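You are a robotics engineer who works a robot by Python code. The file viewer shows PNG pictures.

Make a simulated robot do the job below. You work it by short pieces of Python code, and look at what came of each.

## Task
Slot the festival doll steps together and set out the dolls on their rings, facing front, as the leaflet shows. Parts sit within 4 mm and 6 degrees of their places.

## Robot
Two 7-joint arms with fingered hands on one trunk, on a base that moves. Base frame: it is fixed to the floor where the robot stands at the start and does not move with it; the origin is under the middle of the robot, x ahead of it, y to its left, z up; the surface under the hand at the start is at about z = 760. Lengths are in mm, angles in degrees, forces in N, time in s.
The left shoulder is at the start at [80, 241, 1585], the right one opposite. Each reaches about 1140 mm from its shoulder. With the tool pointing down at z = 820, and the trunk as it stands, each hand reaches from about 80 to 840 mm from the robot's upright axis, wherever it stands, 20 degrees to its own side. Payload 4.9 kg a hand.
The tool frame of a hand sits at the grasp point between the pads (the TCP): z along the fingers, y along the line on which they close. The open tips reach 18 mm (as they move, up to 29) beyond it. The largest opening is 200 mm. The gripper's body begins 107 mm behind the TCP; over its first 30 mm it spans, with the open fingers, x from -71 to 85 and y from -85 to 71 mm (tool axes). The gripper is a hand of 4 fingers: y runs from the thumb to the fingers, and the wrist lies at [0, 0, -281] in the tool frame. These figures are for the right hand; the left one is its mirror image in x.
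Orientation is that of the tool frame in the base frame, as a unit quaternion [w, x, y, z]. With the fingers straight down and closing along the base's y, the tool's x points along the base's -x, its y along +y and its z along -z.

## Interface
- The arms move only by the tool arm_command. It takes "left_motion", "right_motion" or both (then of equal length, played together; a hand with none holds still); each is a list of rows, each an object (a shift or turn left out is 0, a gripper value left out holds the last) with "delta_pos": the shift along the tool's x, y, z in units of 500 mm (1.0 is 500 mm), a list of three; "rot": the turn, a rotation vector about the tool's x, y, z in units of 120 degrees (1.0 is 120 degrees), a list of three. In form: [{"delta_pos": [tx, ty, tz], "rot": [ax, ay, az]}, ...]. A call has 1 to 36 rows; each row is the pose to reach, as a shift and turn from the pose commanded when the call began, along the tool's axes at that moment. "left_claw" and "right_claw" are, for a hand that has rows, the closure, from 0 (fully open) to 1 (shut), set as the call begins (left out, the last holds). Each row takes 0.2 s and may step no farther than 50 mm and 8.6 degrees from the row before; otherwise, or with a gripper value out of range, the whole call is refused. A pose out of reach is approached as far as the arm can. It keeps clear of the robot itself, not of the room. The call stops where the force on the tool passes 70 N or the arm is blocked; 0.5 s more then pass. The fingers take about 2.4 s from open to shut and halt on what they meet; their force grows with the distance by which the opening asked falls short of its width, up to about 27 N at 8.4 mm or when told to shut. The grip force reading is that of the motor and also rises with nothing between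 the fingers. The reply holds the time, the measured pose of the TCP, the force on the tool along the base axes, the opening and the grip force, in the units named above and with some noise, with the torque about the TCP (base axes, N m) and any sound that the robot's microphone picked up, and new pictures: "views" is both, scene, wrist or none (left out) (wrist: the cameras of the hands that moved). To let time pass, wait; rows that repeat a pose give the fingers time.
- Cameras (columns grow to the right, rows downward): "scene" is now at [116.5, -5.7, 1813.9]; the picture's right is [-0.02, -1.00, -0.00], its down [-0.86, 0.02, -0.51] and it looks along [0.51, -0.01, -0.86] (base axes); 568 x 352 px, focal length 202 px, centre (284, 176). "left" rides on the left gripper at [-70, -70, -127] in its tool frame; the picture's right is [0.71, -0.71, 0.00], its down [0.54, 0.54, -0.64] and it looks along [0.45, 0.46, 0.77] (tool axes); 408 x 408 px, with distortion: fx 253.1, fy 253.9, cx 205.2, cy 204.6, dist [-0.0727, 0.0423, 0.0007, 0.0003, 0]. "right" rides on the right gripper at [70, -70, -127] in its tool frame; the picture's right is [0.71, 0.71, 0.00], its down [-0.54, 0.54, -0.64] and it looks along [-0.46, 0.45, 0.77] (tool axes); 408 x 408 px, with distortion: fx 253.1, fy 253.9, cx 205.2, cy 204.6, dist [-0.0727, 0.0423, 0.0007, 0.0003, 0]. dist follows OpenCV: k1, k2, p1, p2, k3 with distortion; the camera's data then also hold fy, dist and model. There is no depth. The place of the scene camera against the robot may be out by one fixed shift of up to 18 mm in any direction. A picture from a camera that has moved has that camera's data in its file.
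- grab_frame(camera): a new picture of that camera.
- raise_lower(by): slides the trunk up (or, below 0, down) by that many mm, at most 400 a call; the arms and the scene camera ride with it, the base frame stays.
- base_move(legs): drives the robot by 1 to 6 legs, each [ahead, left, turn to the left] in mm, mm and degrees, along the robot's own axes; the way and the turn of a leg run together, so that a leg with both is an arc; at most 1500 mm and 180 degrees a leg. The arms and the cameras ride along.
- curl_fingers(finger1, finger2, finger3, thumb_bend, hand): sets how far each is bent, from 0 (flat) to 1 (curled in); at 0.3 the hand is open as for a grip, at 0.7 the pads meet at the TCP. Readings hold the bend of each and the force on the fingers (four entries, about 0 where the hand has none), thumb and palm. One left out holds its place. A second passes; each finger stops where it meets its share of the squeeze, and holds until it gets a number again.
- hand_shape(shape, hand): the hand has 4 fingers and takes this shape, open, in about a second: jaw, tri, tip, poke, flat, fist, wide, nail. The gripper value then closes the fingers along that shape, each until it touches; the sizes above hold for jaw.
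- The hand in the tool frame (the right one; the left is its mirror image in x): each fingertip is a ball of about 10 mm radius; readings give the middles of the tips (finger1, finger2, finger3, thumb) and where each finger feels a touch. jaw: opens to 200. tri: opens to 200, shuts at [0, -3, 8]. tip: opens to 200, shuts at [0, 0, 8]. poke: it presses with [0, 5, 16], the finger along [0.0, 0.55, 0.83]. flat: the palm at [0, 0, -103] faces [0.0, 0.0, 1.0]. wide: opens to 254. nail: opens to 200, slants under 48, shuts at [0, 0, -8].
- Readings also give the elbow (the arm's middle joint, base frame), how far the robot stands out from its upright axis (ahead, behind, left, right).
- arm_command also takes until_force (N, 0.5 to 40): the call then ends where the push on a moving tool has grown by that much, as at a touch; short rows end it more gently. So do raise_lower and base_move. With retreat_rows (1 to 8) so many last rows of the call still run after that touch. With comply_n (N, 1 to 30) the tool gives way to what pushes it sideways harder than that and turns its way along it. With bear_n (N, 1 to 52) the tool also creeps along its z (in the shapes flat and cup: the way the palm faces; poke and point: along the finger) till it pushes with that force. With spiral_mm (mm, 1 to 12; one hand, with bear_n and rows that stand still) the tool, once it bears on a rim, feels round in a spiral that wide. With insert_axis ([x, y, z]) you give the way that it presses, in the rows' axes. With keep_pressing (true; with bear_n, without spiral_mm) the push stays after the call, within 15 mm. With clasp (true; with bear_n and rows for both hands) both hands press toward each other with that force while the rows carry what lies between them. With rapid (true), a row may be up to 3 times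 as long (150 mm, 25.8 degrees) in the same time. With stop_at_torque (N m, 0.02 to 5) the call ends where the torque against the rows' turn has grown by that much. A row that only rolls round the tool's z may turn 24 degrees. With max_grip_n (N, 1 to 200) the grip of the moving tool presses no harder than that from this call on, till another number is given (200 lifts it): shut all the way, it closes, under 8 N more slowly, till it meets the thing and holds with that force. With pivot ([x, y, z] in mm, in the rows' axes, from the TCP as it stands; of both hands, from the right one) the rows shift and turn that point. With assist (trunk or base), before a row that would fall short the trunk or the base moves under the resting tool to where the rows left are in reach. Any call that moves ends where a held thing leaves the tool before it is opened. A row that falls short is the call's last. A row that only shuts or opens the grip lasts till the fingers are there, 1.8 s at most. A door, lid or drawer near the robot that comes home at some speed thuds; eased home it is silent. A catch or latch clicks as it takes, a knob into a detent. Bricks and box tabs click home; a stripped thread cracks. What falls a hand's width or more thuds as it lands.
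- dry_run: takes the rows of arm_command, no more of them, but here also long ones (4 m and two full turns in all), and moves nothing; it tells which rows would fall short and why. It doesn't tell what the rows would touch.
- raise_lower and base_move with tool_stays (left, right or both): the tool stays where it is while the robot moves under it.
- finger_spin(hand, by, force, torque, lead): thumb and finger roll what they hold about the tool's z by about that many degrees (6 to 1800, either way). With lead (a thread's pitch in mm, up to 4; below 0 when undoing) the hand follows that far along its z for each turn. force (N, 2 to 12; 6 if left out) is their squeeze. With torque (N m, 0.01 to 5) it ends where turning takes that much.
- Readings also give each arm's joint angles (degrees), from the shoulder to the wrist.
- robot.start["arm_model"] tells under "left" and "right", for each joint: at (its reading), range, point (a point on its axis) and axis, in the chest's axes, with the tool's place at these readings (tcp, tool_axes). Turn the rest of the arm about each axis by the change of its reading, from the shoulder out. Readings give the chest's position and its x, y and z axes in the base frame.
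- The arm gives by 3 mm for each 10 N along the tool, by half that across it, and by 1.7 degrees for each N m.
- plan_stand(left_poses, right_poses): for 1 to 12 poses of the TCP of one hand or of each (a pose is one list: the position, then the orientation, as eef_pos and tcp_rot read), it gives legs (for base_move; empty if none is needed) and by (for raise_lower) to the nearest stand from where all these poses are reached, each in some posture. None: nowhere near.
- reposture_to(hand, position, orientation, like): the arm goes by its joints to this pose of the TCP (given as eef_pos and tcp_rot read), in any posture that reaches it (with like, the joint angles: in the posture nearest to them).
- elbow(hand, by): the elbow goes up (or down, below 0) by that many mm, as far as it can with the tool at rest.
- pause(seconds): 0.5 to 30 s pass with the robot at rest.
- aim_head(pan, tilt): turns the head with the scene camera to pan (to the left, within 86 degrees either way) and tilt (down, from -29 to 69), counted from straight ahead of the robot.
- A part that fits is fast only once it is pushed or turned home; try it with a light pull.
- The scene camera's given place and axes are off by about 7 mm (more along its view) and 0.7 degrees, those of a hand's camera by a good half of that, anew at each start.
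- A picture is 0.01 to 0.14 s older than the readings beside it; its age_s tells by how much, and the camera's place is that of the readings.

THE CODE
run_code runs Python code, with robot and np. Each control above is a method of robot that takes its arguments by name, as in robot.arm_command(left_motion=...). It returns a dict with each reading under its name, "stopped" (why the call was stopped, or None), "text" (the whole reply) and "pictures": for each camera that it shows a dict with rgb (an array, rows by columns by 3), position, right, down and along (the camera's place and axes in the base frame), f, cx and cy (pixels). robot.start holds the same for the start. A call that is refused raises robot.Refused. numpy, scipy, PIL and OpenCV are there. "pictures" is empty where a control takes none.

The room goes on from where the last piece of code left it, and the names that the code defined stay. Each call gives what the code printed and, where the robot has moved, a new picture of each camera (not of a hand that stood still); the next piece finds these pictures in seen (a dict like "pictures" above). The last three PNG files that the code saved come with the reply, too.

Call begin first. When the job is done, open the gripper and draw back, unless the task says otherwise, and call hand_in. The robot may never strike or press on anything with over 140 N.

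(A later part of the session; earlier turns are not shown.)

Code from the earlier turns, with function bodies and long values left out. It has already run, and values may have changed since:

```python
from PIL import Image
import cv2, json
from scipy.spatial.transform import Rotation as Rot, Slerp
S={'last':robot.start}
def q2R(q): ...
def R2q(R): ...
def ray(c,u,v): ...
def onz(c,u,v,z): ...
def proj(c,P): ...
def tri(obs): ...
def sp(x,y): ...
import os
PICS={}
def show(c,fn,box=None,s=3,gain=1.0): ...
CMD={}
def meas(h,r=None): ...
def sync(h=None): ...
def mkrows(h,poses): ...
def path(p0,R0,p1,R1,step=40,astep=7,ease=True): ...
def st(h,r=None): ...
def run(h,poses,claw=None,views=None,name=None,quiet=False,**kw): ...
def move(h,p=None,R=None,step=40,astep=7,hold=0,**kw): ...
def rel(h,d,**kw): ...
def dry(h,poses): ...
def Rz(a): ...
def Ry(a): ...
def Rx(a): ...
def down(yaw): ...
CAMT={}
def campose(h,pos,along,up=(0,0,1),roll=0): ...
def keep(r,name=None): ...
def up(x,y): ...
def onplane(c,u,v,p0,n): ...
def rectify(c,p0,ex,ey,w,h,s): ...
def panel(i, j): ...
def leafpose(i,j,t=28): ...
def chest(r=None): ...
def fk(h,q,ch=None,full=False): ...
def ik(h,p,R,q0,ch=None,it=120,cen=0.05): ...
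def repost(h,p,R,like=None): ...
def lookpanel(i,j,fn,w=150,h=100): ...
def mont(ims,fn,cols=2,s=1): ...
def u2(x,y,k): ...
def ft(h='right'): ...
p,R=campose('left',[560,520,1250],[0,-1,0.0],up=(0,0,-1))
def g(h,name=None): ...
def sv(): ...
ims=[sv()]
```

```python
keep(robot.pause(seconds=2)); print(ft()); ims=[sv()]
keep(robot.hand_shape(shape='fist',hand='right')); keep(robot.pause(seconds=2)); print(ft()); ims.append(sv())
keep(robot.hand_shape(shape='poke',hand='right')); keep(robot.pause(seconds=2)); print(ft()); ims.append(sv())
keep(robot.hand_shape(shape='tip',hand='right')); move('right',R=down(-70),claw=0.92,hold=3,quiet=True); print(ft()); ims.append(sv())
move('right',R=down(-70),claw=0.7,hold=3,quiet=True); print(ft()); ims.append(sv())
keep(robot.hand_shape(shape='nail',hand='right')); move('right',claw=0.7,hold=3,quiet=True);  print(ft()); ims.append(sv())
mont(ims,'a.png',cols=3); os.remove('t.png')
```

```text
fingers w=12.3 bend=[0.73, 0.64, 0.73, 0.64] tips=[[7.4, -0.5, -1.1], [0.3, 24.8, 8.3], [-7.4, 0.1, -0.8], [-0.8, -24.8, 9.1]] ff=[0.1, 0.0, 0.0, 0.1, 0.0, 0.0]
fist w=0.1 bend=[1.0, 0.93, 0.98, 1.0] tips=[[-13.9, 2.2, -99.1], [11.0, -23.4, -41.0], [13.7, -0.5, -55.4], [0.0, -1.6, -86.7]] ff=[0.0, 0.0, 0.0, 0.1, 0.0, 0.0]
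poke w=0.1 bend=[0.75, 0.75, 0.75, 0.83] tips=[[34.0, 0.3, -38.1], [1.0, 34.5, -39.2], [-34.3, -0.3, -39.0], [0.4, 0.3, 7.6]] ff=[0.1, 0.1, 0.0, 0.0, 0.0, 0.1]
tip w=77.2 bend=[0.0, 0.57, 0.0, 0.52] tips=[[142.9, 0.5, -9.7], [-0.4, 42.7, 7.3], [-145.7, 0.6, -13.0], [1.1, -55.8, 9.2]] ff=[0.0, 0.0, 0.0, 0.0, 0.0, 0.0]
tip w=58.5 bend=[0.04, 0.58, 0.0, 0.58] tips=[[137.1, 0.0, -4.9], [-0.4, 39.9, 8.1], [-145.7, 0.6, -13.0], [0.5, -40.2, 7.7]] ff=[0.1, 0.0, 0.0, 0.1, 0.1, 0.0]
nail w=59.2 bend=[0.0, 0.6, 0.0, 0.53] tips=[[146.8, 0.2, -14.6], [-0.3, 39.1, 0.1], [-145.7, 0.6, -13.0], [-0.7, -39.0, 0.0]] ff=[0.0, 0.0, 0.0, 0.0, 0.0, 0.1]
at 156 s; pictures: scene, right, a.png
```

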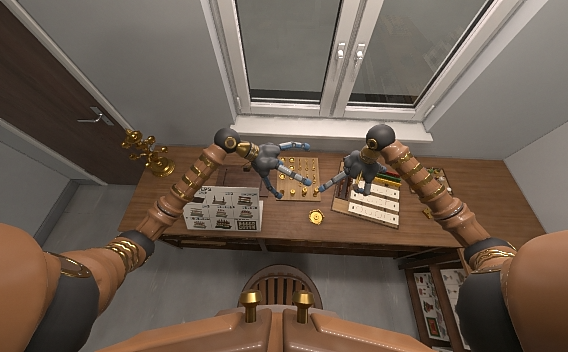

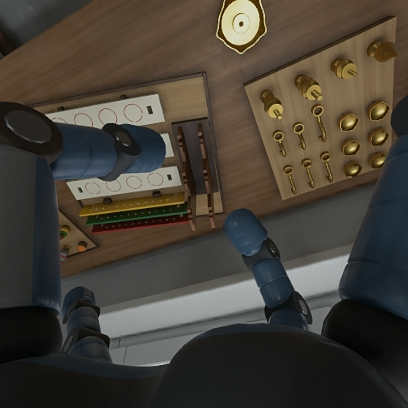

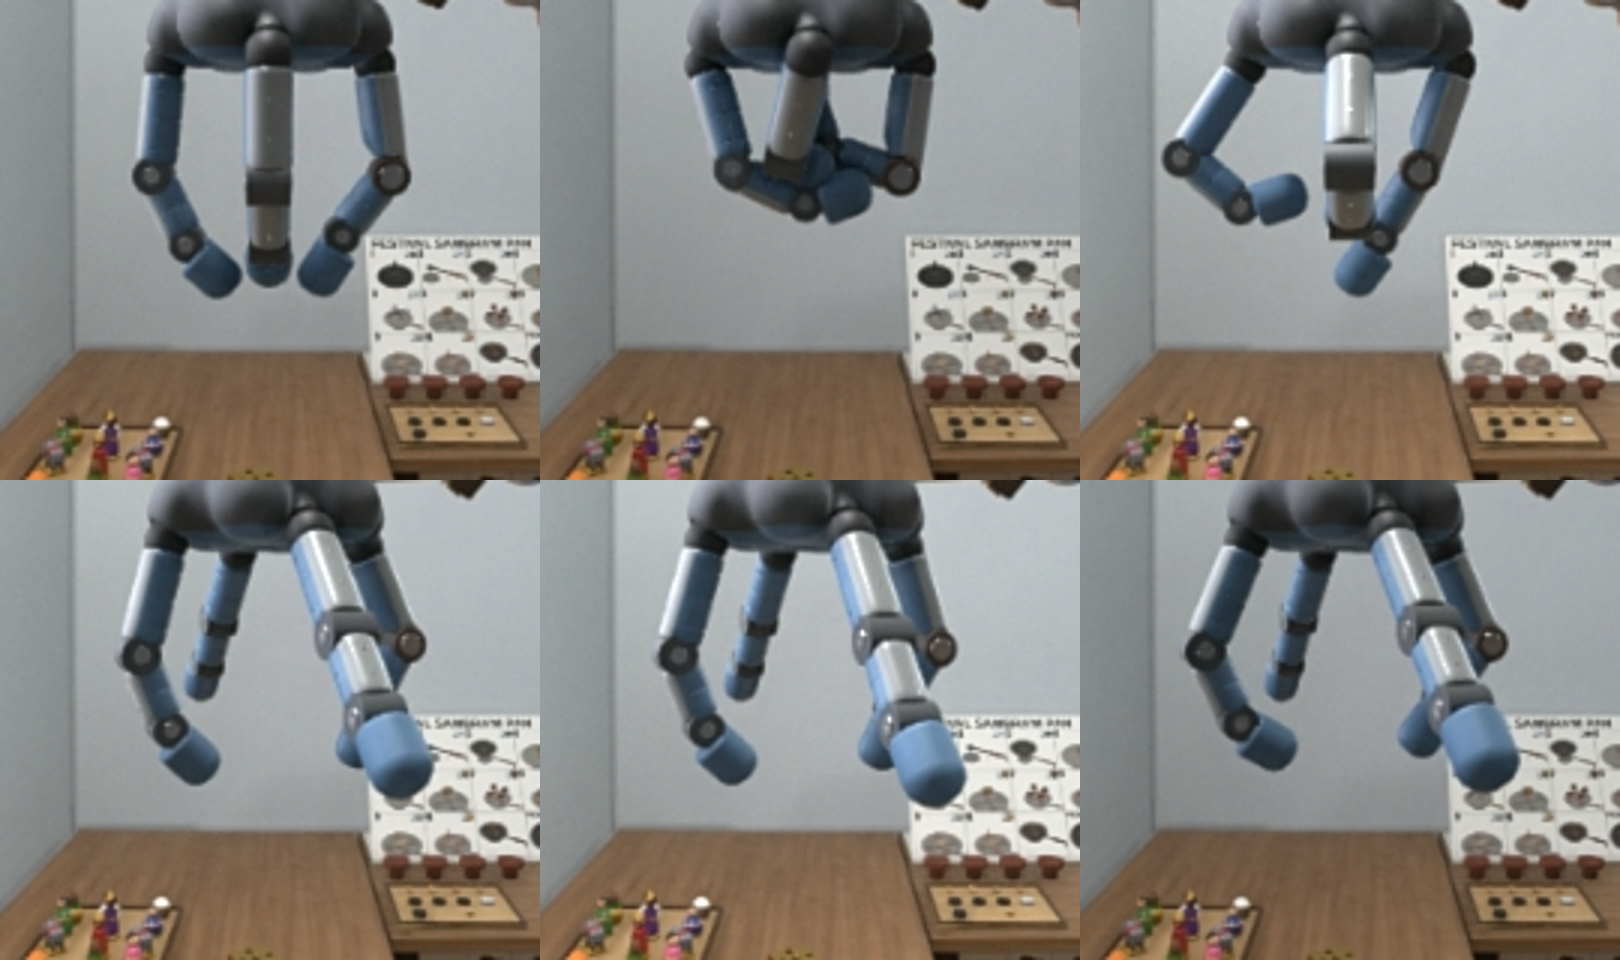

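```python
move('left',[600,700,1200.],down(-225),quiet=True); move('left',[600,800,1200.],down(-135),quiet=True)
keep(robot.hand_shape(shape='tip',hand='right')); move('right',claw=0,hold=2,quiet=True)
r=keep(robot.base_move(legs=[[0,-250,0]])); sync(); print(r['robot x, y, heading'],r['stopped'])
r=keep(robot.raise_lower(by=-80)); sync(); print(meas('left')[0],meas('right')[0],r['chest position'])
def snap(h,name,wait=0.5):
    r=keep(robot.pause(seconds=wait)); c=dict(g(h)); c['tcp']=meas(h); c['base']=r['robot x, y, heading']; c['hand']=h; c['tips']=r[h+'_fingertips']; PICS[name]=c; return c
def lookat(h,T,yaw,z,el=62):
    # tool down; camera sees T at about el degrees below the horizon
    R=down(yaw); off=R@CAMT[h][0]; al=R@CAMT[h][1][:,2]; hz=al[:2]/np.linalg.norm(al[:2])
    cz=z+off[2]; cxy=np.array(T[:2])-hz*(cz-T[2])/np.tan(np.radians(el))
    return np.array([cxy[0]-off[0],cxy[1]-off[1],z]),R
T=[690,-150,780]
for yaw in (45,0,-45,-90,-135,-180,-225):
    p,R=lookat('right',T,yaw,1000); q,e,m,el=ik('right',p,R,S['last']['right_joint angles']); print(yaw,p,q,round(e,1),round(m))
```

```text
[24.7, 152.0, 0.0] None
[ 606.   552.4 1119.9] [ 557.  -146.4 1102.3] [34.9, 149.6, 1634.2]
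45 [ 689.8 -235.7 1000. ] [  61.6   58.3 -101.4   84.    59.   -77.1 -105.7] 0.0 38
0 [ 629.3 -210.5 1000. ] [  69.2   54.8 -104.8   95.5   53.2  -81.1  -55.9] 0.0 34
-45 [ 604.3 -149.8 1000. ] [  67.6   53.7 -107.9  101.1   50.8  -82.5   -2.7] 0.0 33
-90 [ 629.5  -89.3 1000. ] [  59.2   50.1 -102.7   97.8   48.8  -85.3   45.1] 0.0 30
-135 [ 690.2  -64.3 1000. ] [ 48.9  45.  -89.1  87.3  45.1 -88.7  83.7] 0.0 26
-180 [ 750.7  -89.5 1000. ] [ 36.2  36.2 -60.8  75.3  31.2 -94.2 111.9] 0.0 21
-225 [ 775.7 -150.2 1000. ] [  7.6  29.1  -3.6  68.9   1.9 -98.  130.9] 0.0 17
at 168 s; pictures: scene, right, left
```

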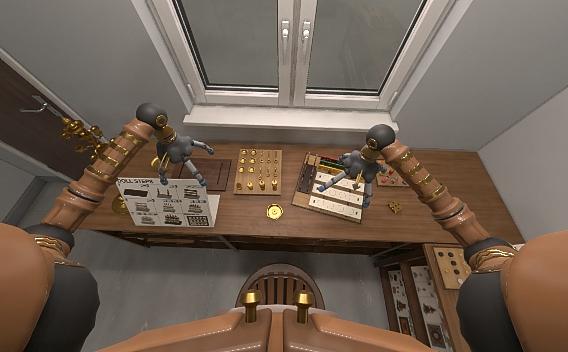

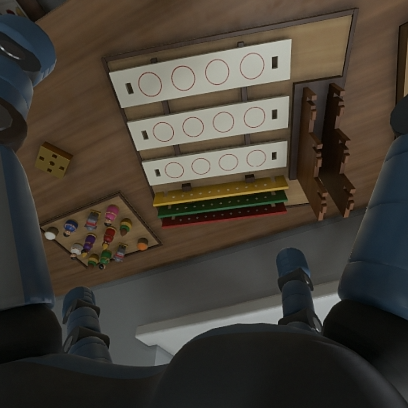

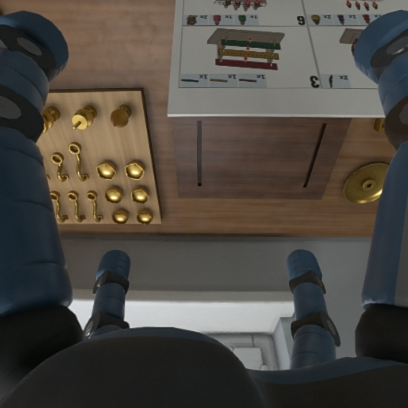

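```python
ims=[]
for k,yaw in enumerate((-45,0,45)):
    p,R=lookat('right',T,yaw,1010); move('right',p,R,quiet=True); c=snap('right',f'tr{k}'); ims.append(Image.fromarray(c['rgb']))
move('right',*lookat('right',T,-45,1010),quiet=True)
for k,yaw in enumerate((-90,-135,-180,-225)):
    p,R=lookat('right',T,yaw,1010); move('right',p,R,quiet=True); c=snap('right',f'tr{k+3}'); ims.append(Image.fromarray(c['rgb']))
    print(st('right'),S['last']['right_joint angles'])
mont(ims,'a.png',cols=4)
for k in range(7):
    c=PICS[f'tr{k}'];p,R=c['tcp']; print(R.T@(c['position']-p),np.round(np.degrees(Rot.from_matrix((R.T@np.stack([c['right'],c['down'],c['along']],1))@CAMT['right'][1].T).as_rotvec()),2).tolist())
```

```text
right t=182.4 p=[ 627.9  -85.1 1009.9] err=[ 2.1  0.4 -0.1] aerr=[ 0.2  0.2 -0.1] F=[-0.2, -0.2, -0.4] T=[-0.01, 0.03, 0.0] w=198.8 ff=0.1 stop=None [62.0, 37.1, -92.1, 100.1, 37.4, -96.6, 35.9]
right t=185.0 p=[ 690.8  -56.  1009.1] err=[ 0.6  3.  -0.9] aerr=[-0.1  0.1  0.2] F=[-0.2, 0.3, 0.1] T=[0.01, 0.0, 0.0] w=198.8 ff=0.0 stop=None [45.7, 33.3, -73.5, 89.2, 32.0, -98.1, 74.9]
right t=187.5 p=[ 755.3  -85.4 1009.6] err=[ 0.8  0.4 -0.4] aerr=[ 0.   0.1 -0.2] F=[0.3, 0.7, 0.2] T=[-0.04, 0.01, 0.01] w=198.8 ff=0.1 stop=None [35.0, 35.7, -58.6, 76.6, 30.1, -96.1, 111.9]
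right t=189.8 p=[ 781.9 -149.5 1010.4] err=[0.9 0.7 0.4] aerr=[ 0.2 -0.2  0.2] F=[-0.6, -1.1, -0.4] T=[0.01, 0.0, -0.02] w=198.8 ff=0.0 stop=None [32.1, 35.5, -46.5, 70.4, 25.2, -95.4, 146.3]
[  68.8  -70.3 -127.7] [-0.17, 0.17, 0.11]
[  70.6  -71.1 -126. ] [-0.22, 0.09, -0.26]
[  72.4  -69.3 -126.5] [-0.18, 0.11, -0.08]
[  70.   -71.7 -126.3] [-0.2, 0.08, -0.23]
[  69.3  -68.7 -127.3] [-0.19, 0.18, -0.03]
[  69.7  -69.2 -125.9] [-0.09, 0.11, -0.2]
[  69.7  -69.2 -125.7] [-0.16, 0.19, -0.07]
at 190 s; pictures: scene, right, a.png
```

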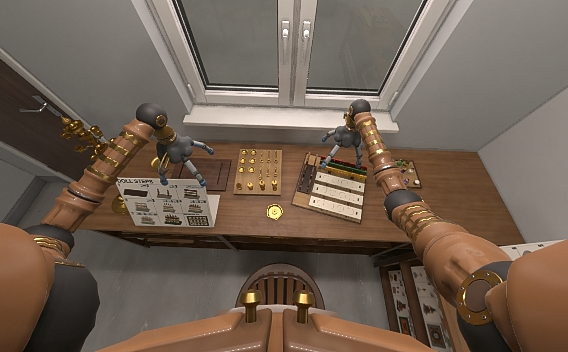

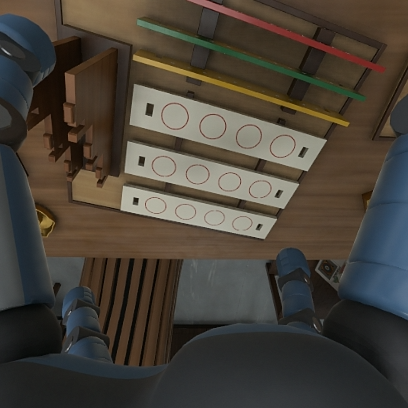

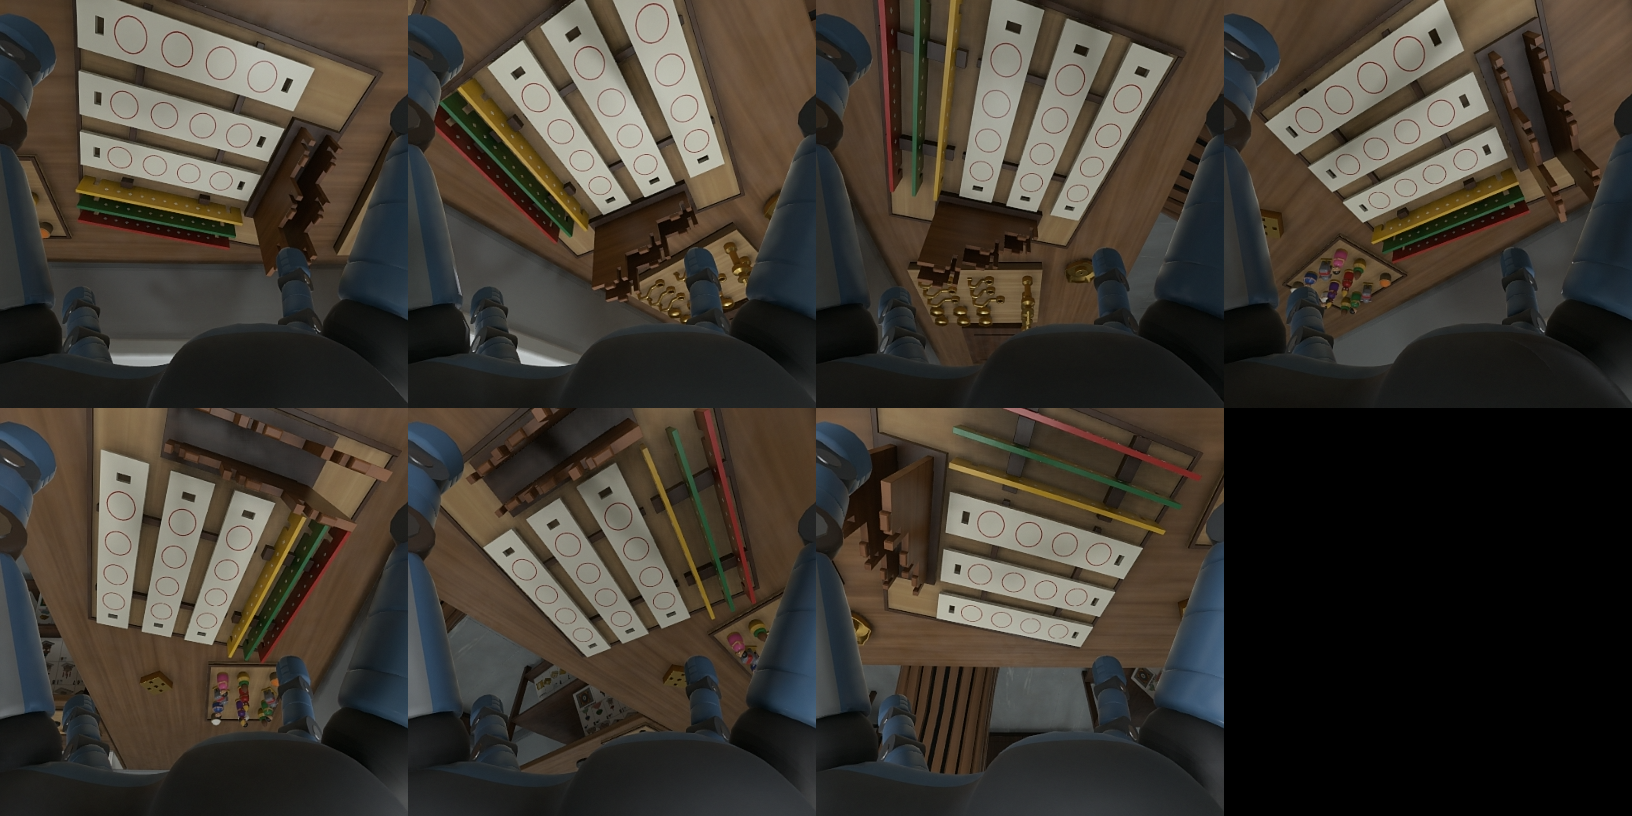

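```python
for i in range(4):
    c=snap('right','tmp'); print(c['position'],c['along'].tolist(),c['tcp'][0],S['last']['right_tcp_rot'])
# rough tread plane
a,b=PICS['tr0'],PICS['tr6']
print(tri([(a,130,34),(b,1058-816,632-408)]), tri([(a,220,180),(b,991-816,524-408)]))
ims=[Image.fromarray(rectify(PICS[f'tr{k}'],[690,-170,785],[0,-1,0],[-1,0,0],400,400,1)) for k in range(7)]
mont(ims,'a.png',cols=4)
```

```text
[ 879.6 -149.7 1136.6] [-0.6396, -0.0021, -0.7688] [ 781.8 -149.5 1010.5] [-0.002, 0.925, -0.381, 0.001]
[ 879.6 -149.7 1136.5] [-0.6396, -0.0021, -0.7688] [ 781.8 -149.5 1010.5] [-0.002, 0.925, -0.381, 0.001]
[ 879.6 -149.7 1136.5] [-0.6396, -0.0021, -0.7688] [ 781.8 -149.5 1010.5] [-0.002, 0.925, -0.381, 0.001]
[ 879.6 -149.7 1136.5] [-0.6396, -0.0021, -0.7688] [ 781.8 -149.5 1010.5] [-0.002, 0.925, -0.381, 0.001]
(array([ 535.4, -230.3,  783.5]), [7.9, 7.9]) (array([ 747.8, -115.4,  781.4]), [8.4, 8.4])
at 192 s; pictures: scene, a.png
```

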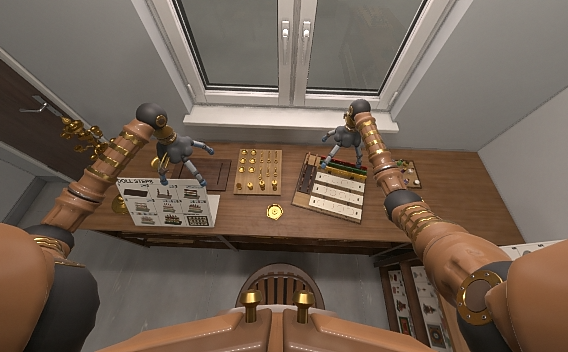

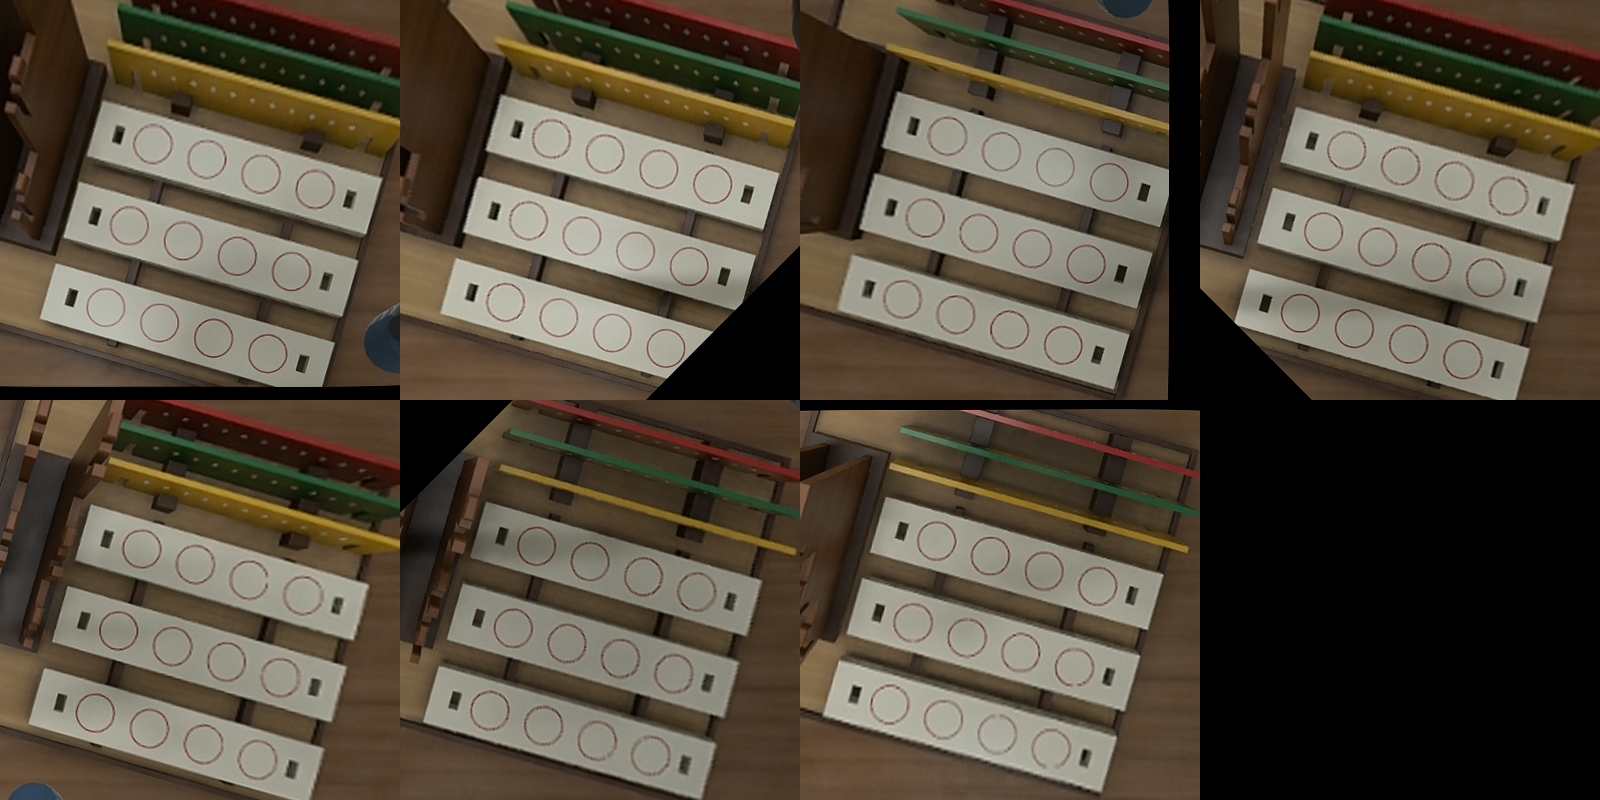

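```python
from scipy.optimize import least_squares
from scipy import ndimage as ndi
def redness(a):
    a=a.astype(np.float32); s=a.sum(2)+30; return (a[...,0]*2-a[...,1]-a[...,2])/s
def findring(c,P0,rad=19.0,search=14,s=3,mask_white=True):
    W=2*(rad+search+5)
    a=rectify(c,P0,[0,-1,0],[-1,0,0],W,W,s)
    rd=redness(a); rd=rd-ndi.median_filter(rd,size=int(5*s)|1); rd=np.clip(rd,-0.02,0.15)
    n=int((rad+3)*s); yy,xx=np.mgrid[-n:n+1,-n:n+1]/s; rr=np.hypot(xx,yy)
    t=np.exp(-(rr-rad)**2/(2*0.7**2)).astype(np.float32)
    m=cv2.matchTemplate(rd.astype(np.float32),t,cv2.TM_CCORR)/t.sum()
    j,i=np.unravel_index(m.argmax(),m.shape)
    cx=(i+n+0.5)/s-W/2; cy=(j+n+0.5)/s-W/2
    # radial refinement: ellipse through the ridge
    th=np.linspace(0,2*np.pi,72,endpoint=False); rs=np.arange(-2.5,2.51,0.1)
    for it in range(2):
        X=cx+np.outer(np.cos(th),rad+rs);Y=cy+np.outer(np.sin(th),rad+rs)
        v=ndi.map_coordinates(rd,[(Y+W/2)*s-0.5,(X+W/2)*s-0.5],order=1); v=np.clip(v,0,None)**2
        w=v.sum(1); r=(v*rs).sum(1)/(w+1e-9); ok=w>0.15*np.median(w)
        A=np.c_[np.cos(th),np.sin(th),np.ones(72),np.cos(2*th),np.sin(2*th)]
        sol=least_squares(lambda x:(A@x-r)[ok],np.zeros(5),loss='soft_l1',f_scale=0.3).x
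        cx+=sol[0];cy+=sol[1]
    Q=np.array(P0,float)+np.array([-cy,-cx,0])
    return Q,float(m.max()),rad+sol[2],ok.mean()
rp=[(152,144),(206,159),(260,174),(315,189),(129,226),(183,241),(237,256),(291,271),(105,307),(159,323),(213,338),(267,353)]
R0=np.array([[690-(y-200)-3,-170-(x-200)+7,785] for x,y in rp],float)
OBS=[]
for k in range(7):
    c=PICS[f'tr{k}']; out=[]
    for i,P0 in enumerate(R0):
        Q,sc,rad,ok=findring(c,P0); uv=proj(c,Q)[0]
        out.append((round(sc,3),round(rad,1)))
        if sc>0.02 and ok>0.9 and 12<uv[1]: OBS.append((f'tr{k}',i,uv))
    print(k,out)
print(len(OBS))
def mkcam(c,he,src):
    if src=='tcp':
        p,R=c['tcp']; h=c['hand']; t0=np.array([70 if h=='right' else -70,-70,-127.]); Rc=R@CAMT[h][1]; pc=p+R@t0
    else:
        Rc=np.stack([c['right'],c['down'],c['along']],1); pc=np.array(c['position'])
    U,_,Vt=np.linalg.svd(Rc); Rc=U@Vt
    pc=pc+Rc@he[:3]; Rc=Rc@Rot.from_rotvec(np.radians(he[3:6])).as_matrix()
    d=dict(c); d.update(position=pc,right=Rc[:,0],down=Rc[:,1],along=Rc[:,2]); return d
for src in ('tcp','cam'):
    def res(x):
        cams={n:mkcam(PICS[n],x[:6],src) for n in set(o[0] for o in OBS)}
        Pp=x[6:].reshape(-1,3)
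        return np.concatenate([proj(cams[n],Pp[i])[0]-uv for n,i,uv in OBS]+[x[:3]/30,x[3:6]/3])
    s_=least_squares(res,np.r_[np.zeros(6),R0.ravel()],loss='soft_l1',f_scale=0.5)
    print(src,np.round(s_.x[:6],2).tolist(),'rms',np.sqrt(np.mean(s_.fun[:-6]**2))); print(s_.x[6:].reshape(-1,3)[[0,3,4,7,8,11]])
```

```text
0 [(0.016, np.float64(18.8)), (0.018, np.float64(18.6)), (0.019, np.float64(18.8)), (0.029, np.float64(18.8)), (0.024, np.float64(18.6)), (0.033, np.float64(18.7)), (0.043, np.float64(18.7)), (0.05, np.float64(18.8)), (0.025, np.float64(18.6)), (0.042, np.float64(18.7)), (0.082, np.float64(18.7)), (0.081, np.float64(18.8))]
1 [(0.019, np.float64(18.7)), (0.02, np.float64(18.7)), (0.027, np.float64(18.7)), (0.044, np.float64(18.7)), (0.02, np.float64(18.5)), (0.018, np.float64(18.6)), (0.023, np.float64(18.7)), (0.059, np.float64(18.7)), (0.028, np.float64(18.5)), (0.026, np.float64(18.5)), (0.034, np.float64(18.6)), (0.066, np.float64(18.6))]
2 [(0.018, np.float64(18.7)), (0.018, np.float64(18.7)), (0.018, np.float64(18.6)), (0.049, np.float64(18.7)), (0.022, np.float64(18.6)), (0.024, np.float64(18.6)), (0.029, np.float64(18.6)), (0.057, np.float64(18.6)), (0.014, np.float64(18.4)), (0.024, np.float64(18.5)), (0.043, np.float64(18.5)), (0.052, np.float64(18.5))]
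3 [(0.024, np.float64(18.5)), (0.022, np.float64(18.5)), (0.019, np.float64(18.6)), (0.018, np.float64(18.6)), (0.042, np.float64(18.6)), (0.035, np.float64(18.6)), (0.038, np.float64(18.6)), (0.034, np.float64(18.7)), (0.081, np.float64(18.7)), (0.075, np.float64(18.7)), (0.06, np.float64(18.8)), (0.055, np.float64(18.8))]
4 [(0.041, np.float64(18.6)), (0.026, np.float64(18.7)), (0.02, np.float64(18.6)), (0.013, np.float64(18.7)), (0.059, np.float64(18.7)), (0.034, np.float64(18.8)), (0.026, np.float64(18.7)), (0.015, np.float64(18.7)), (0.064, np.float64(18.8)), (0.041, np.float64(18.8)), (0.027, np.float64(18.8)), (0.015, np.float64(18.8))]
5 [(0.056, np.float64(18.6)), (0.042, np.float64(18.6)), (0.031, np.float64(18.5)), (0.021, np.float64(18.5)), (0.038, np.float64(18.7)), (0.027, np.float64(18.6)), (0.021, np.float64(18.6)), (0.014, np.float64(18.5)), (0.035, np.float64(18.8)), (0.024, np.float64(18.8)), (0.014, np.float64(18.7)), (0.009, np.float64(18.7))]
6 [(0.044, np.float64(18.7)), (0.047, np.float64(18.6)), (0.034, np.float64(18.6)), (0.034, np.float64(18.6)), (0.024, np.float64(18.7)), (0.024, np.float64(18.6)), (0.023, np.float64(18.6)), (0.019, np.float64(18.5)), (0.017, np.float64(18.7)), (0.011, np.float64(18.6)), (0.007, np.float64(18.7)), (0.008, np.float64(18.7))]
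59
tcp [4.68, -28.75, -4.29, -0.14, 0.6, 0.81] rms 0.26605626693645684
[[ 755.9 -108.6  721.8]
 [ 702.1 -293.2  721.4]
 [ 663.   -81.6  720.7]
 [ 609.4 -265.8  719.7]
 [ 570.2  -54.   720.9]
 [ 516.2 -238.4  720.2]]
cam [5.9, -20.96, -87.53, -0.69, 0.34, 0.67] rms 0.38579870679062145
[[ 768.5 -101.1  712.5]
 [ 703.6 -322.7  712.5]
 [ 656.9  -68.9  712.1]
 [ 592.3 -290.3  711.7]
 [ 545.7  -36.3  711.6]
 [ 481.  -257.6  711.2]]
at 192 s; pictures: none, as the robot has not moved
```

```python
def aimpose(h,T,az,el,dist,roll=0,offax=15):
    # camera at dist from T; T is seen offax degrees above the picture's centre (toward the picture top)
    d=np.array([np.cos(np.radians(el))*np.cos(np.radians(az)),np.cos(np.radians(el))*np.sin(np.radians(az)),-np.sin(np.radians(el))])
    e2=el-offax
    al=np.array([np.cos(np.radians(e2))*np.cos(np.radians(az)),np.cos(np.radians(e2))*np.sin(np.radians(az)),-np.sin(np.radians(e2))])
    upv=-np.array([np.sin(np.radians(e2))*np.cos(np.radians(az)),np.sin(np.radians(e2))*np.sin(np.radians(az)),np.cos(np.radians(e2))])
    return campose(h,np.array(T,float)-d*dist,al,up=upv,roll=roll)
def lowest(h,p,R):
    t=np.array(S['last'][h+'_fingertips'])@R.T+p; return t
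T=[640,-185,785]
V=[(np.array([700,-260,1010.]),down(-225)),(np.array([700,-60,1060.]),down(-225)),aimpose('right',T,-150,85,340),aimpose('right',T,-90,45,430),aimpose('right',T,-90,85,330),
   (np.array([600,-250,1010.]),down(-45)),(np.array([520,-100,1100.]),down(-45)),aimpose('right',T,0,88,330),aimpose('right',T,0,45,400),aimpose('right',T,60,45,400),aimpose('right',T,60,85,330),(np.array([590,-230,930.]),down(-45))]
q=S['last']['right_joint angles']
for p,R in V:
    q,e,m,el=ik('right',p,R,q); t=lowest('right',p,R); print(p,q,round(e,1),round(m),t[t[:,2].argmin()])
```

```text
[ 700. -260. 1010.] [  30.5   22.3  -19.5   82.2    7.7 -103.2  124.6] 0.0 12 [ 622.6 -337.4 1001.5]
[ 700.  -60. 1060.] [ -23.    21.4   26.8   91.9  -10.  -110.8  129.4] 0.0 4 [ 622.6 -137.4 1051.5]
[ 622.8 -194.7  970.9] [-13.7   0.1  33.7 102.1  15.2 -88.9  86.6] 0.0 26 [ 601.1 -296.8  936.7]
[ 639.8  -17.  1003.8] [ -46.7   15.7   36.5   90.7  -29.9 -105.4   49. ] 0.0 10 [562.9  52.9 969.7]
[ 639.8 -205.6  961. ] [ -15.8   20.6   51.8   82.5    1.  -106.6   12.7] 0.0 8 [ 717.4 -275.5  926.7]
[ 600. -250. 1010.] [ -10.2   10.3   32.8   99.6   -5.6 -108.2  -68.8] 0.0 7 [ 677.4 -172.6 1001.5]
[ 520. -100. 1100.] [ -23.5    0.2   25.3  123.9    0.1 -115.   -46.6] 52.7 0 [ 597.4  -22.6 1091.5]
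[ 669.8 -185.2  959.6] [ -21.4   42.2   65.4   57.8  -49.3 -101.1  -75. ] 0.0 14 [ 737.8 -107.6  921.8]
[ 493.2 -185.2  982.6] [ -73.6   45.   133.3  121.7  -12.   -80.7 -115. ] 0.0 14 [ 423.3 -262.1  948.5]
[ 566.7 -312.2  982.6] [ -81.   -41.4   80.4   95.1   58.3  -77.3 -105.6] 0.0 25 [ 598.4 -411.2  948.5]
[ 650.4 -167.2  961. ] [-107.   -39.2   89.4   84.9   31.  -103.7  -70.7] 205.8 0 [618.2 -68.  926.7]
[ 590. -230.  930.] [-98.2 -32.4  83.6  92.5  32.3 -88.6 -29.9] 0.0 9 [ 667.4 -152.6  921.5]
at 192 s; pictures: none, as the robot has not moved
```

```python
V[6]=(np.array([540,-100,1030.]),down(-45)); V[7]=aimpose('right',T,0,80,360); V[10]=aimpose('right',T,60,78,360)
p0,R0_=CMD['right']; allok=True
for k,(p,R) in enumerate(V):
    for pp,RR in path(p0,R0_,p,R,10,2):
        t=lowest('right',pp,RR)
        bad=(t[:,2]<985)&(t[:,1]>-105)&(t[:,0]>650)
        if bad.any(): print('near frames',k,t[bad]); allok=False; break
    p0,R0_=p,R
if allok:
    ims=[]
    for k,(p,R) in enumerate(V):
        move('right',p,R,quiet=True); c=snap('right',f'tr{k+7}'); ims.append(Image.fromarray(c['rgb'])); print(st('right')[:90],S['last']['right_joint angles'])
    mont(ims,'a.png',cols=4)
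```

```text
near frames 3 [[743.6  81.2 983.8]]
near frames 4 [[742.6  80.8 983.6]]
near frames 7 [[682.8 -80.5 981.9]]
at 192 s; pictures: none, as the robot has not moved
```

```python
ims=[]
for k,(p,R) in enumerate(V):
    r=move('right',p,R,quiet=True)
    if r['stopped']: break
    c=snap('right',f'tr{k+7}'); ims.append(Image.fromarray(c['rgb'])); print(st('right')[:90],S['last']['right_joint angles'])
mont(ims,'a.png',cols=4)
```

```text
right t=193.8 p=[ 700.1 -258.5 1010.4] err=[0.1 1.5 0.4] aerr=[ 0.2 -0.3  0.2] F=[-1.2, 0. [50.0, 27.4, -49.3, 83.4, 21.1, -100.8, 135.1]
right t=196.1 p=[ 699.5  -55.8 1058.1] err=[-0.5  4.2 -1.9] aerr=[-0.1  0.   0.1] F=[0.3,  [34.0, 26.6, -51.0, 92.3, 21.5, -108.4, 156.0]
right t=198.3 p=[ 623.3 -192.7  969.7] err=[ 0.5  2.  -1.2] aerr=[-0.2 -0.3 -0.1] F=[0.2,  [70.3, -0.6, -50.6, 102.7, 14.4, -88.6, 86.7]
right t=201.7 p=[ 641.6  -14.7 1004.9] err=[1.8 2.3 1.1] aerr=[ 0.1 -0.2 -0.2] F=[-0.1, 0. [33.3, 26.7, -71.1, 91.0, 8.9, -111.1, 80.9]
right t=204.0 p=[ 639.4 -205.2  960.9] err=[-0.4  0.4 -0.1] aerr=[-0.1 -0.1  0.2] F=[0.0,  [65.2, 22.7, -60.3, 83.5, 39.7, -96.0, 41.6]
right t=208.0 p=[ 600.8 -249.5 1009. ] err=[ 0.8  0.5 -1. ] aerr=[-0.1 -0.1 -0.3] F=[0.1,  [80.7, 35.4, -91.0, 100.1, 35.6, -97.5, -28.7]
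right t=210.2 p=[ 542.8 -100.7 1028.3] err=[ 2.8 -0.7 -1.7] aerr=[-0.1 -0.1 -0.3] F=[-0.4, [82.7, 27.9, -102.7, 114.1, 28.1, -105.4, -15.0]
right t=212.3 p=[ 641.7 -184.6  993.8] err=[1.7 0.6 2.2] aerr=[-0.  -0.1  0.1] F=[-0.4, -0 [54.0, 39.0, -76.7, 80.4, 43.0, -104.6, -24.7]
right t=214.9 p=[ 492.8 -186.3  982.8] err=[-0.4 -1.1  0.2] aerr=[-0.  0. -0.] F=[0.0, -0. [106.8, 48.6, -133.6, 121.9, 20.8, -68.5, -7.1]
right t=218.4 p=[ 568. -313.  982.] err=[ 1.3 -0.8 -0.6] aerr=[ 0.3 -0.1 -0.1] F=[-0.3, -0 [81.9, 75.2, -128.3, 95.7, 85.4, -39.4, -91.0]
right t=221.2 p=[ 634.7 -190.   991.1] err=[-1.8  1.3 -0.4] aerr=[-0.1 -0.2  0.2] F=[-0.4, [46.5, 77.3, -126.1, 90.7, 72.1, -67.7, -50.8]
right t=224.7 p=[ 591.2 -230.4  927.9] err=[ 1.2 -0.4 -2.1] aerr=[-0.1  0.  -0. ] F=[0.2,  [65.0, 67.0, -125.0, 92.9, 60.8, -59.5, -1.4]
at 225 s; pictures: scene, right, a.png
```

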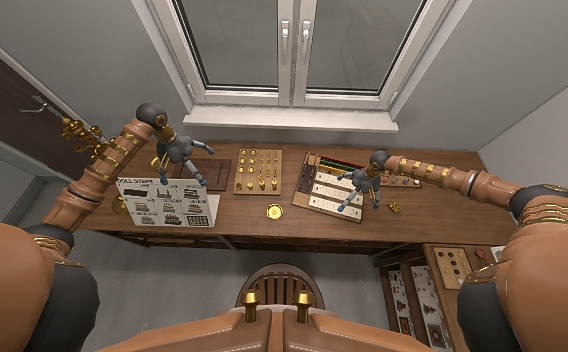

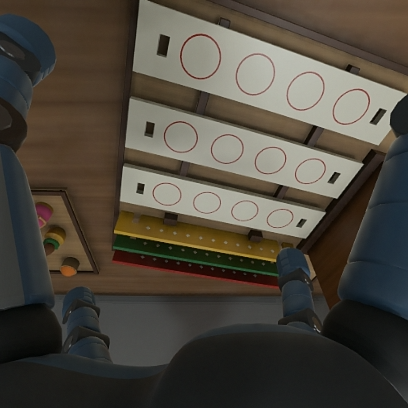

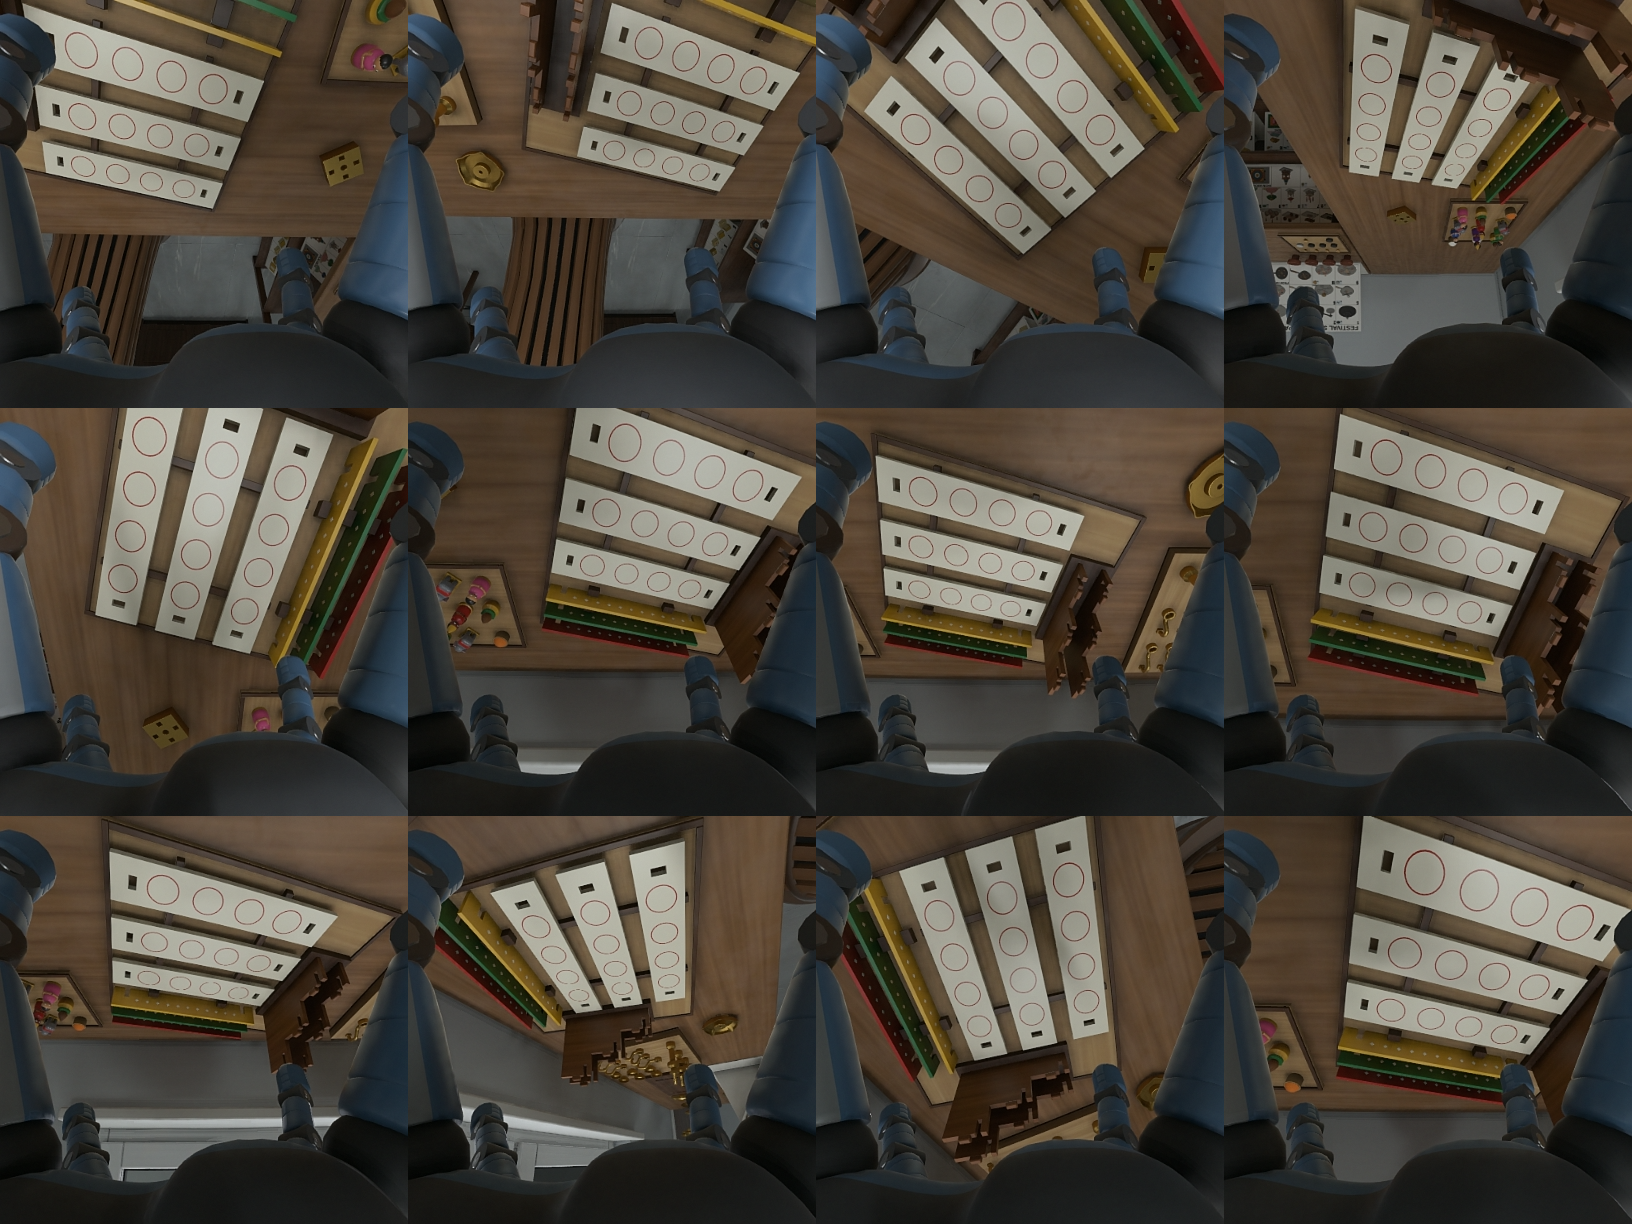

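```python
NV=19
R0=np.array([[690-(y-200)-3,-170-(x-200)+7,785] for x,y in rp],float)
OBS=[]
for k in range(NV):
    c=PICS[f'tr{k}']
    for i,P0 in enumerate(R0):
        Q,sc,rad,ok=findring(c,P0,rad=18.7); uv=proj(c,Q)[0]
        if sc>0.012 and ok>0.9 and 14<uv[1] and abs(rad-18.7)<0.5: OBS.append((f'tr{k}',i,uv))
print(len(OBS))
SOL={}
for src in ('tcp','cam'):
    def res(x):
        cams={n:mkcam(PICS[n],x[:6],src) for n in set(o[0] for o in OBS)}
        Pp=x[6:].reshape(-1,3)
        return np.concatenate([proj(cams[n],Pp[i])[0]-uv for n,i,uv in OBS]+[x[:3]/30,x[3:6]/3])
    s_=least_squares(res,np.r_[np.zeros(6),R0.ravel()],loss='soft_l1',f_scale=0.5); SOL[src]=s_.x
    f=s_.fun[:-6].reshape(-1,2)
    print(src,np.round(s_.x[:6],2).tolist(),'rms',np.sqrt(np.mean(f**2)),np.median(np.abs(f))); print(s_.x[6:].reshape(-1,3)[[0,3,4,7,8,11]])
    print([np.round(f[[o[0]==f'tr{k}' for o in OBS]].mean(0),1).tolist() for k in range(NV)])
```

```text
200
tcp [1.46, 0.71, 0.23, -0.24, 1.11, 0.3] rms 0.33439787882348293 0.21159545554810677
[[ 747.8 -113.1  785.5]
 [ 702.5 -275.5  785.2]
 [ 665.8  -90.1  785.3]
 [ 620.4 -252.4  785.2]
 [ 583.7  -67.1  785.3]
 [ 538.4 -229.4  785.2]]
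[[0.0, 0.1], [0.1, -0.2], [-0.0, 0.5], [-0.4, -0.0], [-0.1, 0.3], [0.3, -0.2], [-0.3, -0.8], [0.1, -0.1], [0.2, 0.0], [-0.4, 0.5], [0.5, 0.3], [0.2, -0.2], [-0.1, -0.2], [0.2, -0.1], [0.4, 0.3], [0.2, 0.1], [0.3, -0.0], [-0.8, -0.5], [0.0, 0.0]]
cam [1.73, -1.05, 0.55, -0.52, 0.83, 0.45] rms 0.5536790434618284 0.3166788813277748
[[ 747.4 -114.3  785.7]
 [ 701.7 -275.8  786.1]
 [ 665.9  -91.1  786.1]
 [ 620.2 -252.7  785.7]
 [ 584.5  -67.9  785.9]
 [ 538.7 -229.5  785.2]]
[[0.2, -0.4], [-0.5, 0.1], [-1.5, 0.7], [-0.4, 0.8], [-0.6, -0.0], [0.2, 0.1], [-0.2, -0.5], [-0.0, -0.3], [0.2, 0.1], [0.4, 0.2], [0.5, 0.1], [0.3, -0.1], [0.2, -0.7], [0.9, -0.4], [-0.9, 0.1], [0.2, 0.7], [0.5, 0.1], [0.2, 0.4], [-0.2, -1.2]]
at 225 s; pictures: none, as the robot has not moved
```

```python
HE={'right':SOL['tcp'][:6].copy(),'left':np.zeros(6)}
RINGS=SOL['tcp'][6:].reshape(-1,3).copy()
def cam(n):
    c=PICS[n] if isinstance(n,str) else n
    return mkcam(c,HE[c['hand']],'tcp')
d=(RINGS[[0,4,8]]-RINGS[[3,7,11]]); TY=np.degrees(np.arctan2(d[:,1],d[:,0]))-90; print(np.round(TY,2).tolist())
TYAW=float(TY.mean()); TU=Rz(TYAW)@[1,0,0]; TV=Rz(TYAW)@[0,1,0]; TO=RINGS[4:8].mean(0)*[1,1,0]; print(TO)
def tw(u,v,z): return TO+TU*u+TV*v+np.array([0,0,z])
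def wt(p): p=np.array(p); return np.array([(p-TO)@TU,(p-TO)@TV,p[2]])
# frame tops from earlier pictures
move('right',[600,-200,1030],down(-45),quiet=True)
p,R=aimpose('right',tw(70,175,860),74,35,330,offax=10); print(p,lowest('right',p,R)); print([wt(t) for t in lowest('right',p,R)])
print(dry('right',[(p,R)]))
```

```text
[-15.59, -15.62, -15.62]
[ 643.1 -171.3    0. ]
[ 722.6 -144.   976.2] [[ 595.9 -210.3  944.7]
 [ 668.   -51.9 1001.6]
 [ 845.5  -87.2 1031.5]
 [ 778.2 -229.3  936.2]]
[array([-35. , -50.3, 944.7]), array([  -8.1,  121.7, 1001.6]), array([ 172.4,  135.4, 1031.5]), array([145.8, -19.5, 936.2])]
every row is in reach
right fingertips at the last pose, as now bent (base frame): [[597.0, -210.0, 943.0], [669.0, -51.0, 1001.0], [847.0, -87.0, 1031.0], [779.0, -228.0, 936.0]]
at 226 s; pictures: scene, right
```

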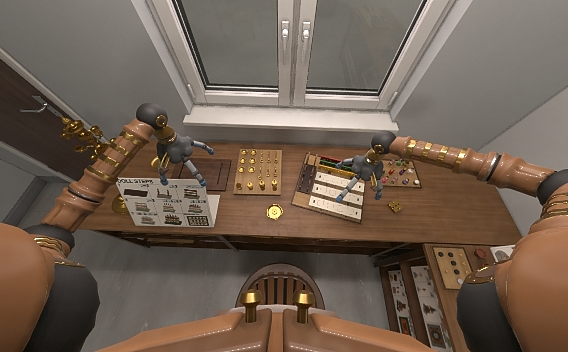

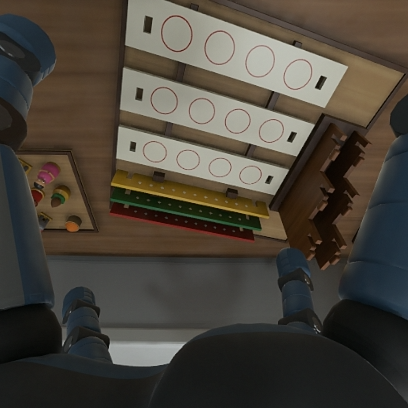

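```python
move('right',p+[0,0,40],R,quiet=True); move('right',p,R,quiet=True); snap('right','fr0')
p,R=aimpose('right',tw(140,175,880),74,25,260,offax=15); print([wt(t) for t in lowest('right',p,R)])
move('right',p,R,quiet=True); snap('right','fr1'); print(S['last']['right_joint angles'])
move('right',[700,-100,1030],down(-15),quiet=True)
p,R=lookat('right',tw(130,195,880),TYAW-45,1010,el=65); print(p)
move('right',p,R,quiet=True); snap('right','fr2')
mont([show(PICS[f'fr{i}'],'t.png',box=(40,0,380,300),s=2.3,gain=2) for i in range(3)],'a.png'); os.remove('t.png')
```

```text
[array([ 35.4,   9.9, 900.3]), array([ 62.2, 161.3, 999.9]), array([ 242.6,  166.8, 1032.6]), array([216.2,  41.8, 900.4])]
[46.5, 54.5, -96.4, 49.8, 110.7, -52.5, -133.0]
[ 800.4  -12.8 1010. ]
at 237 s; pictures: scene, right, a.png
```

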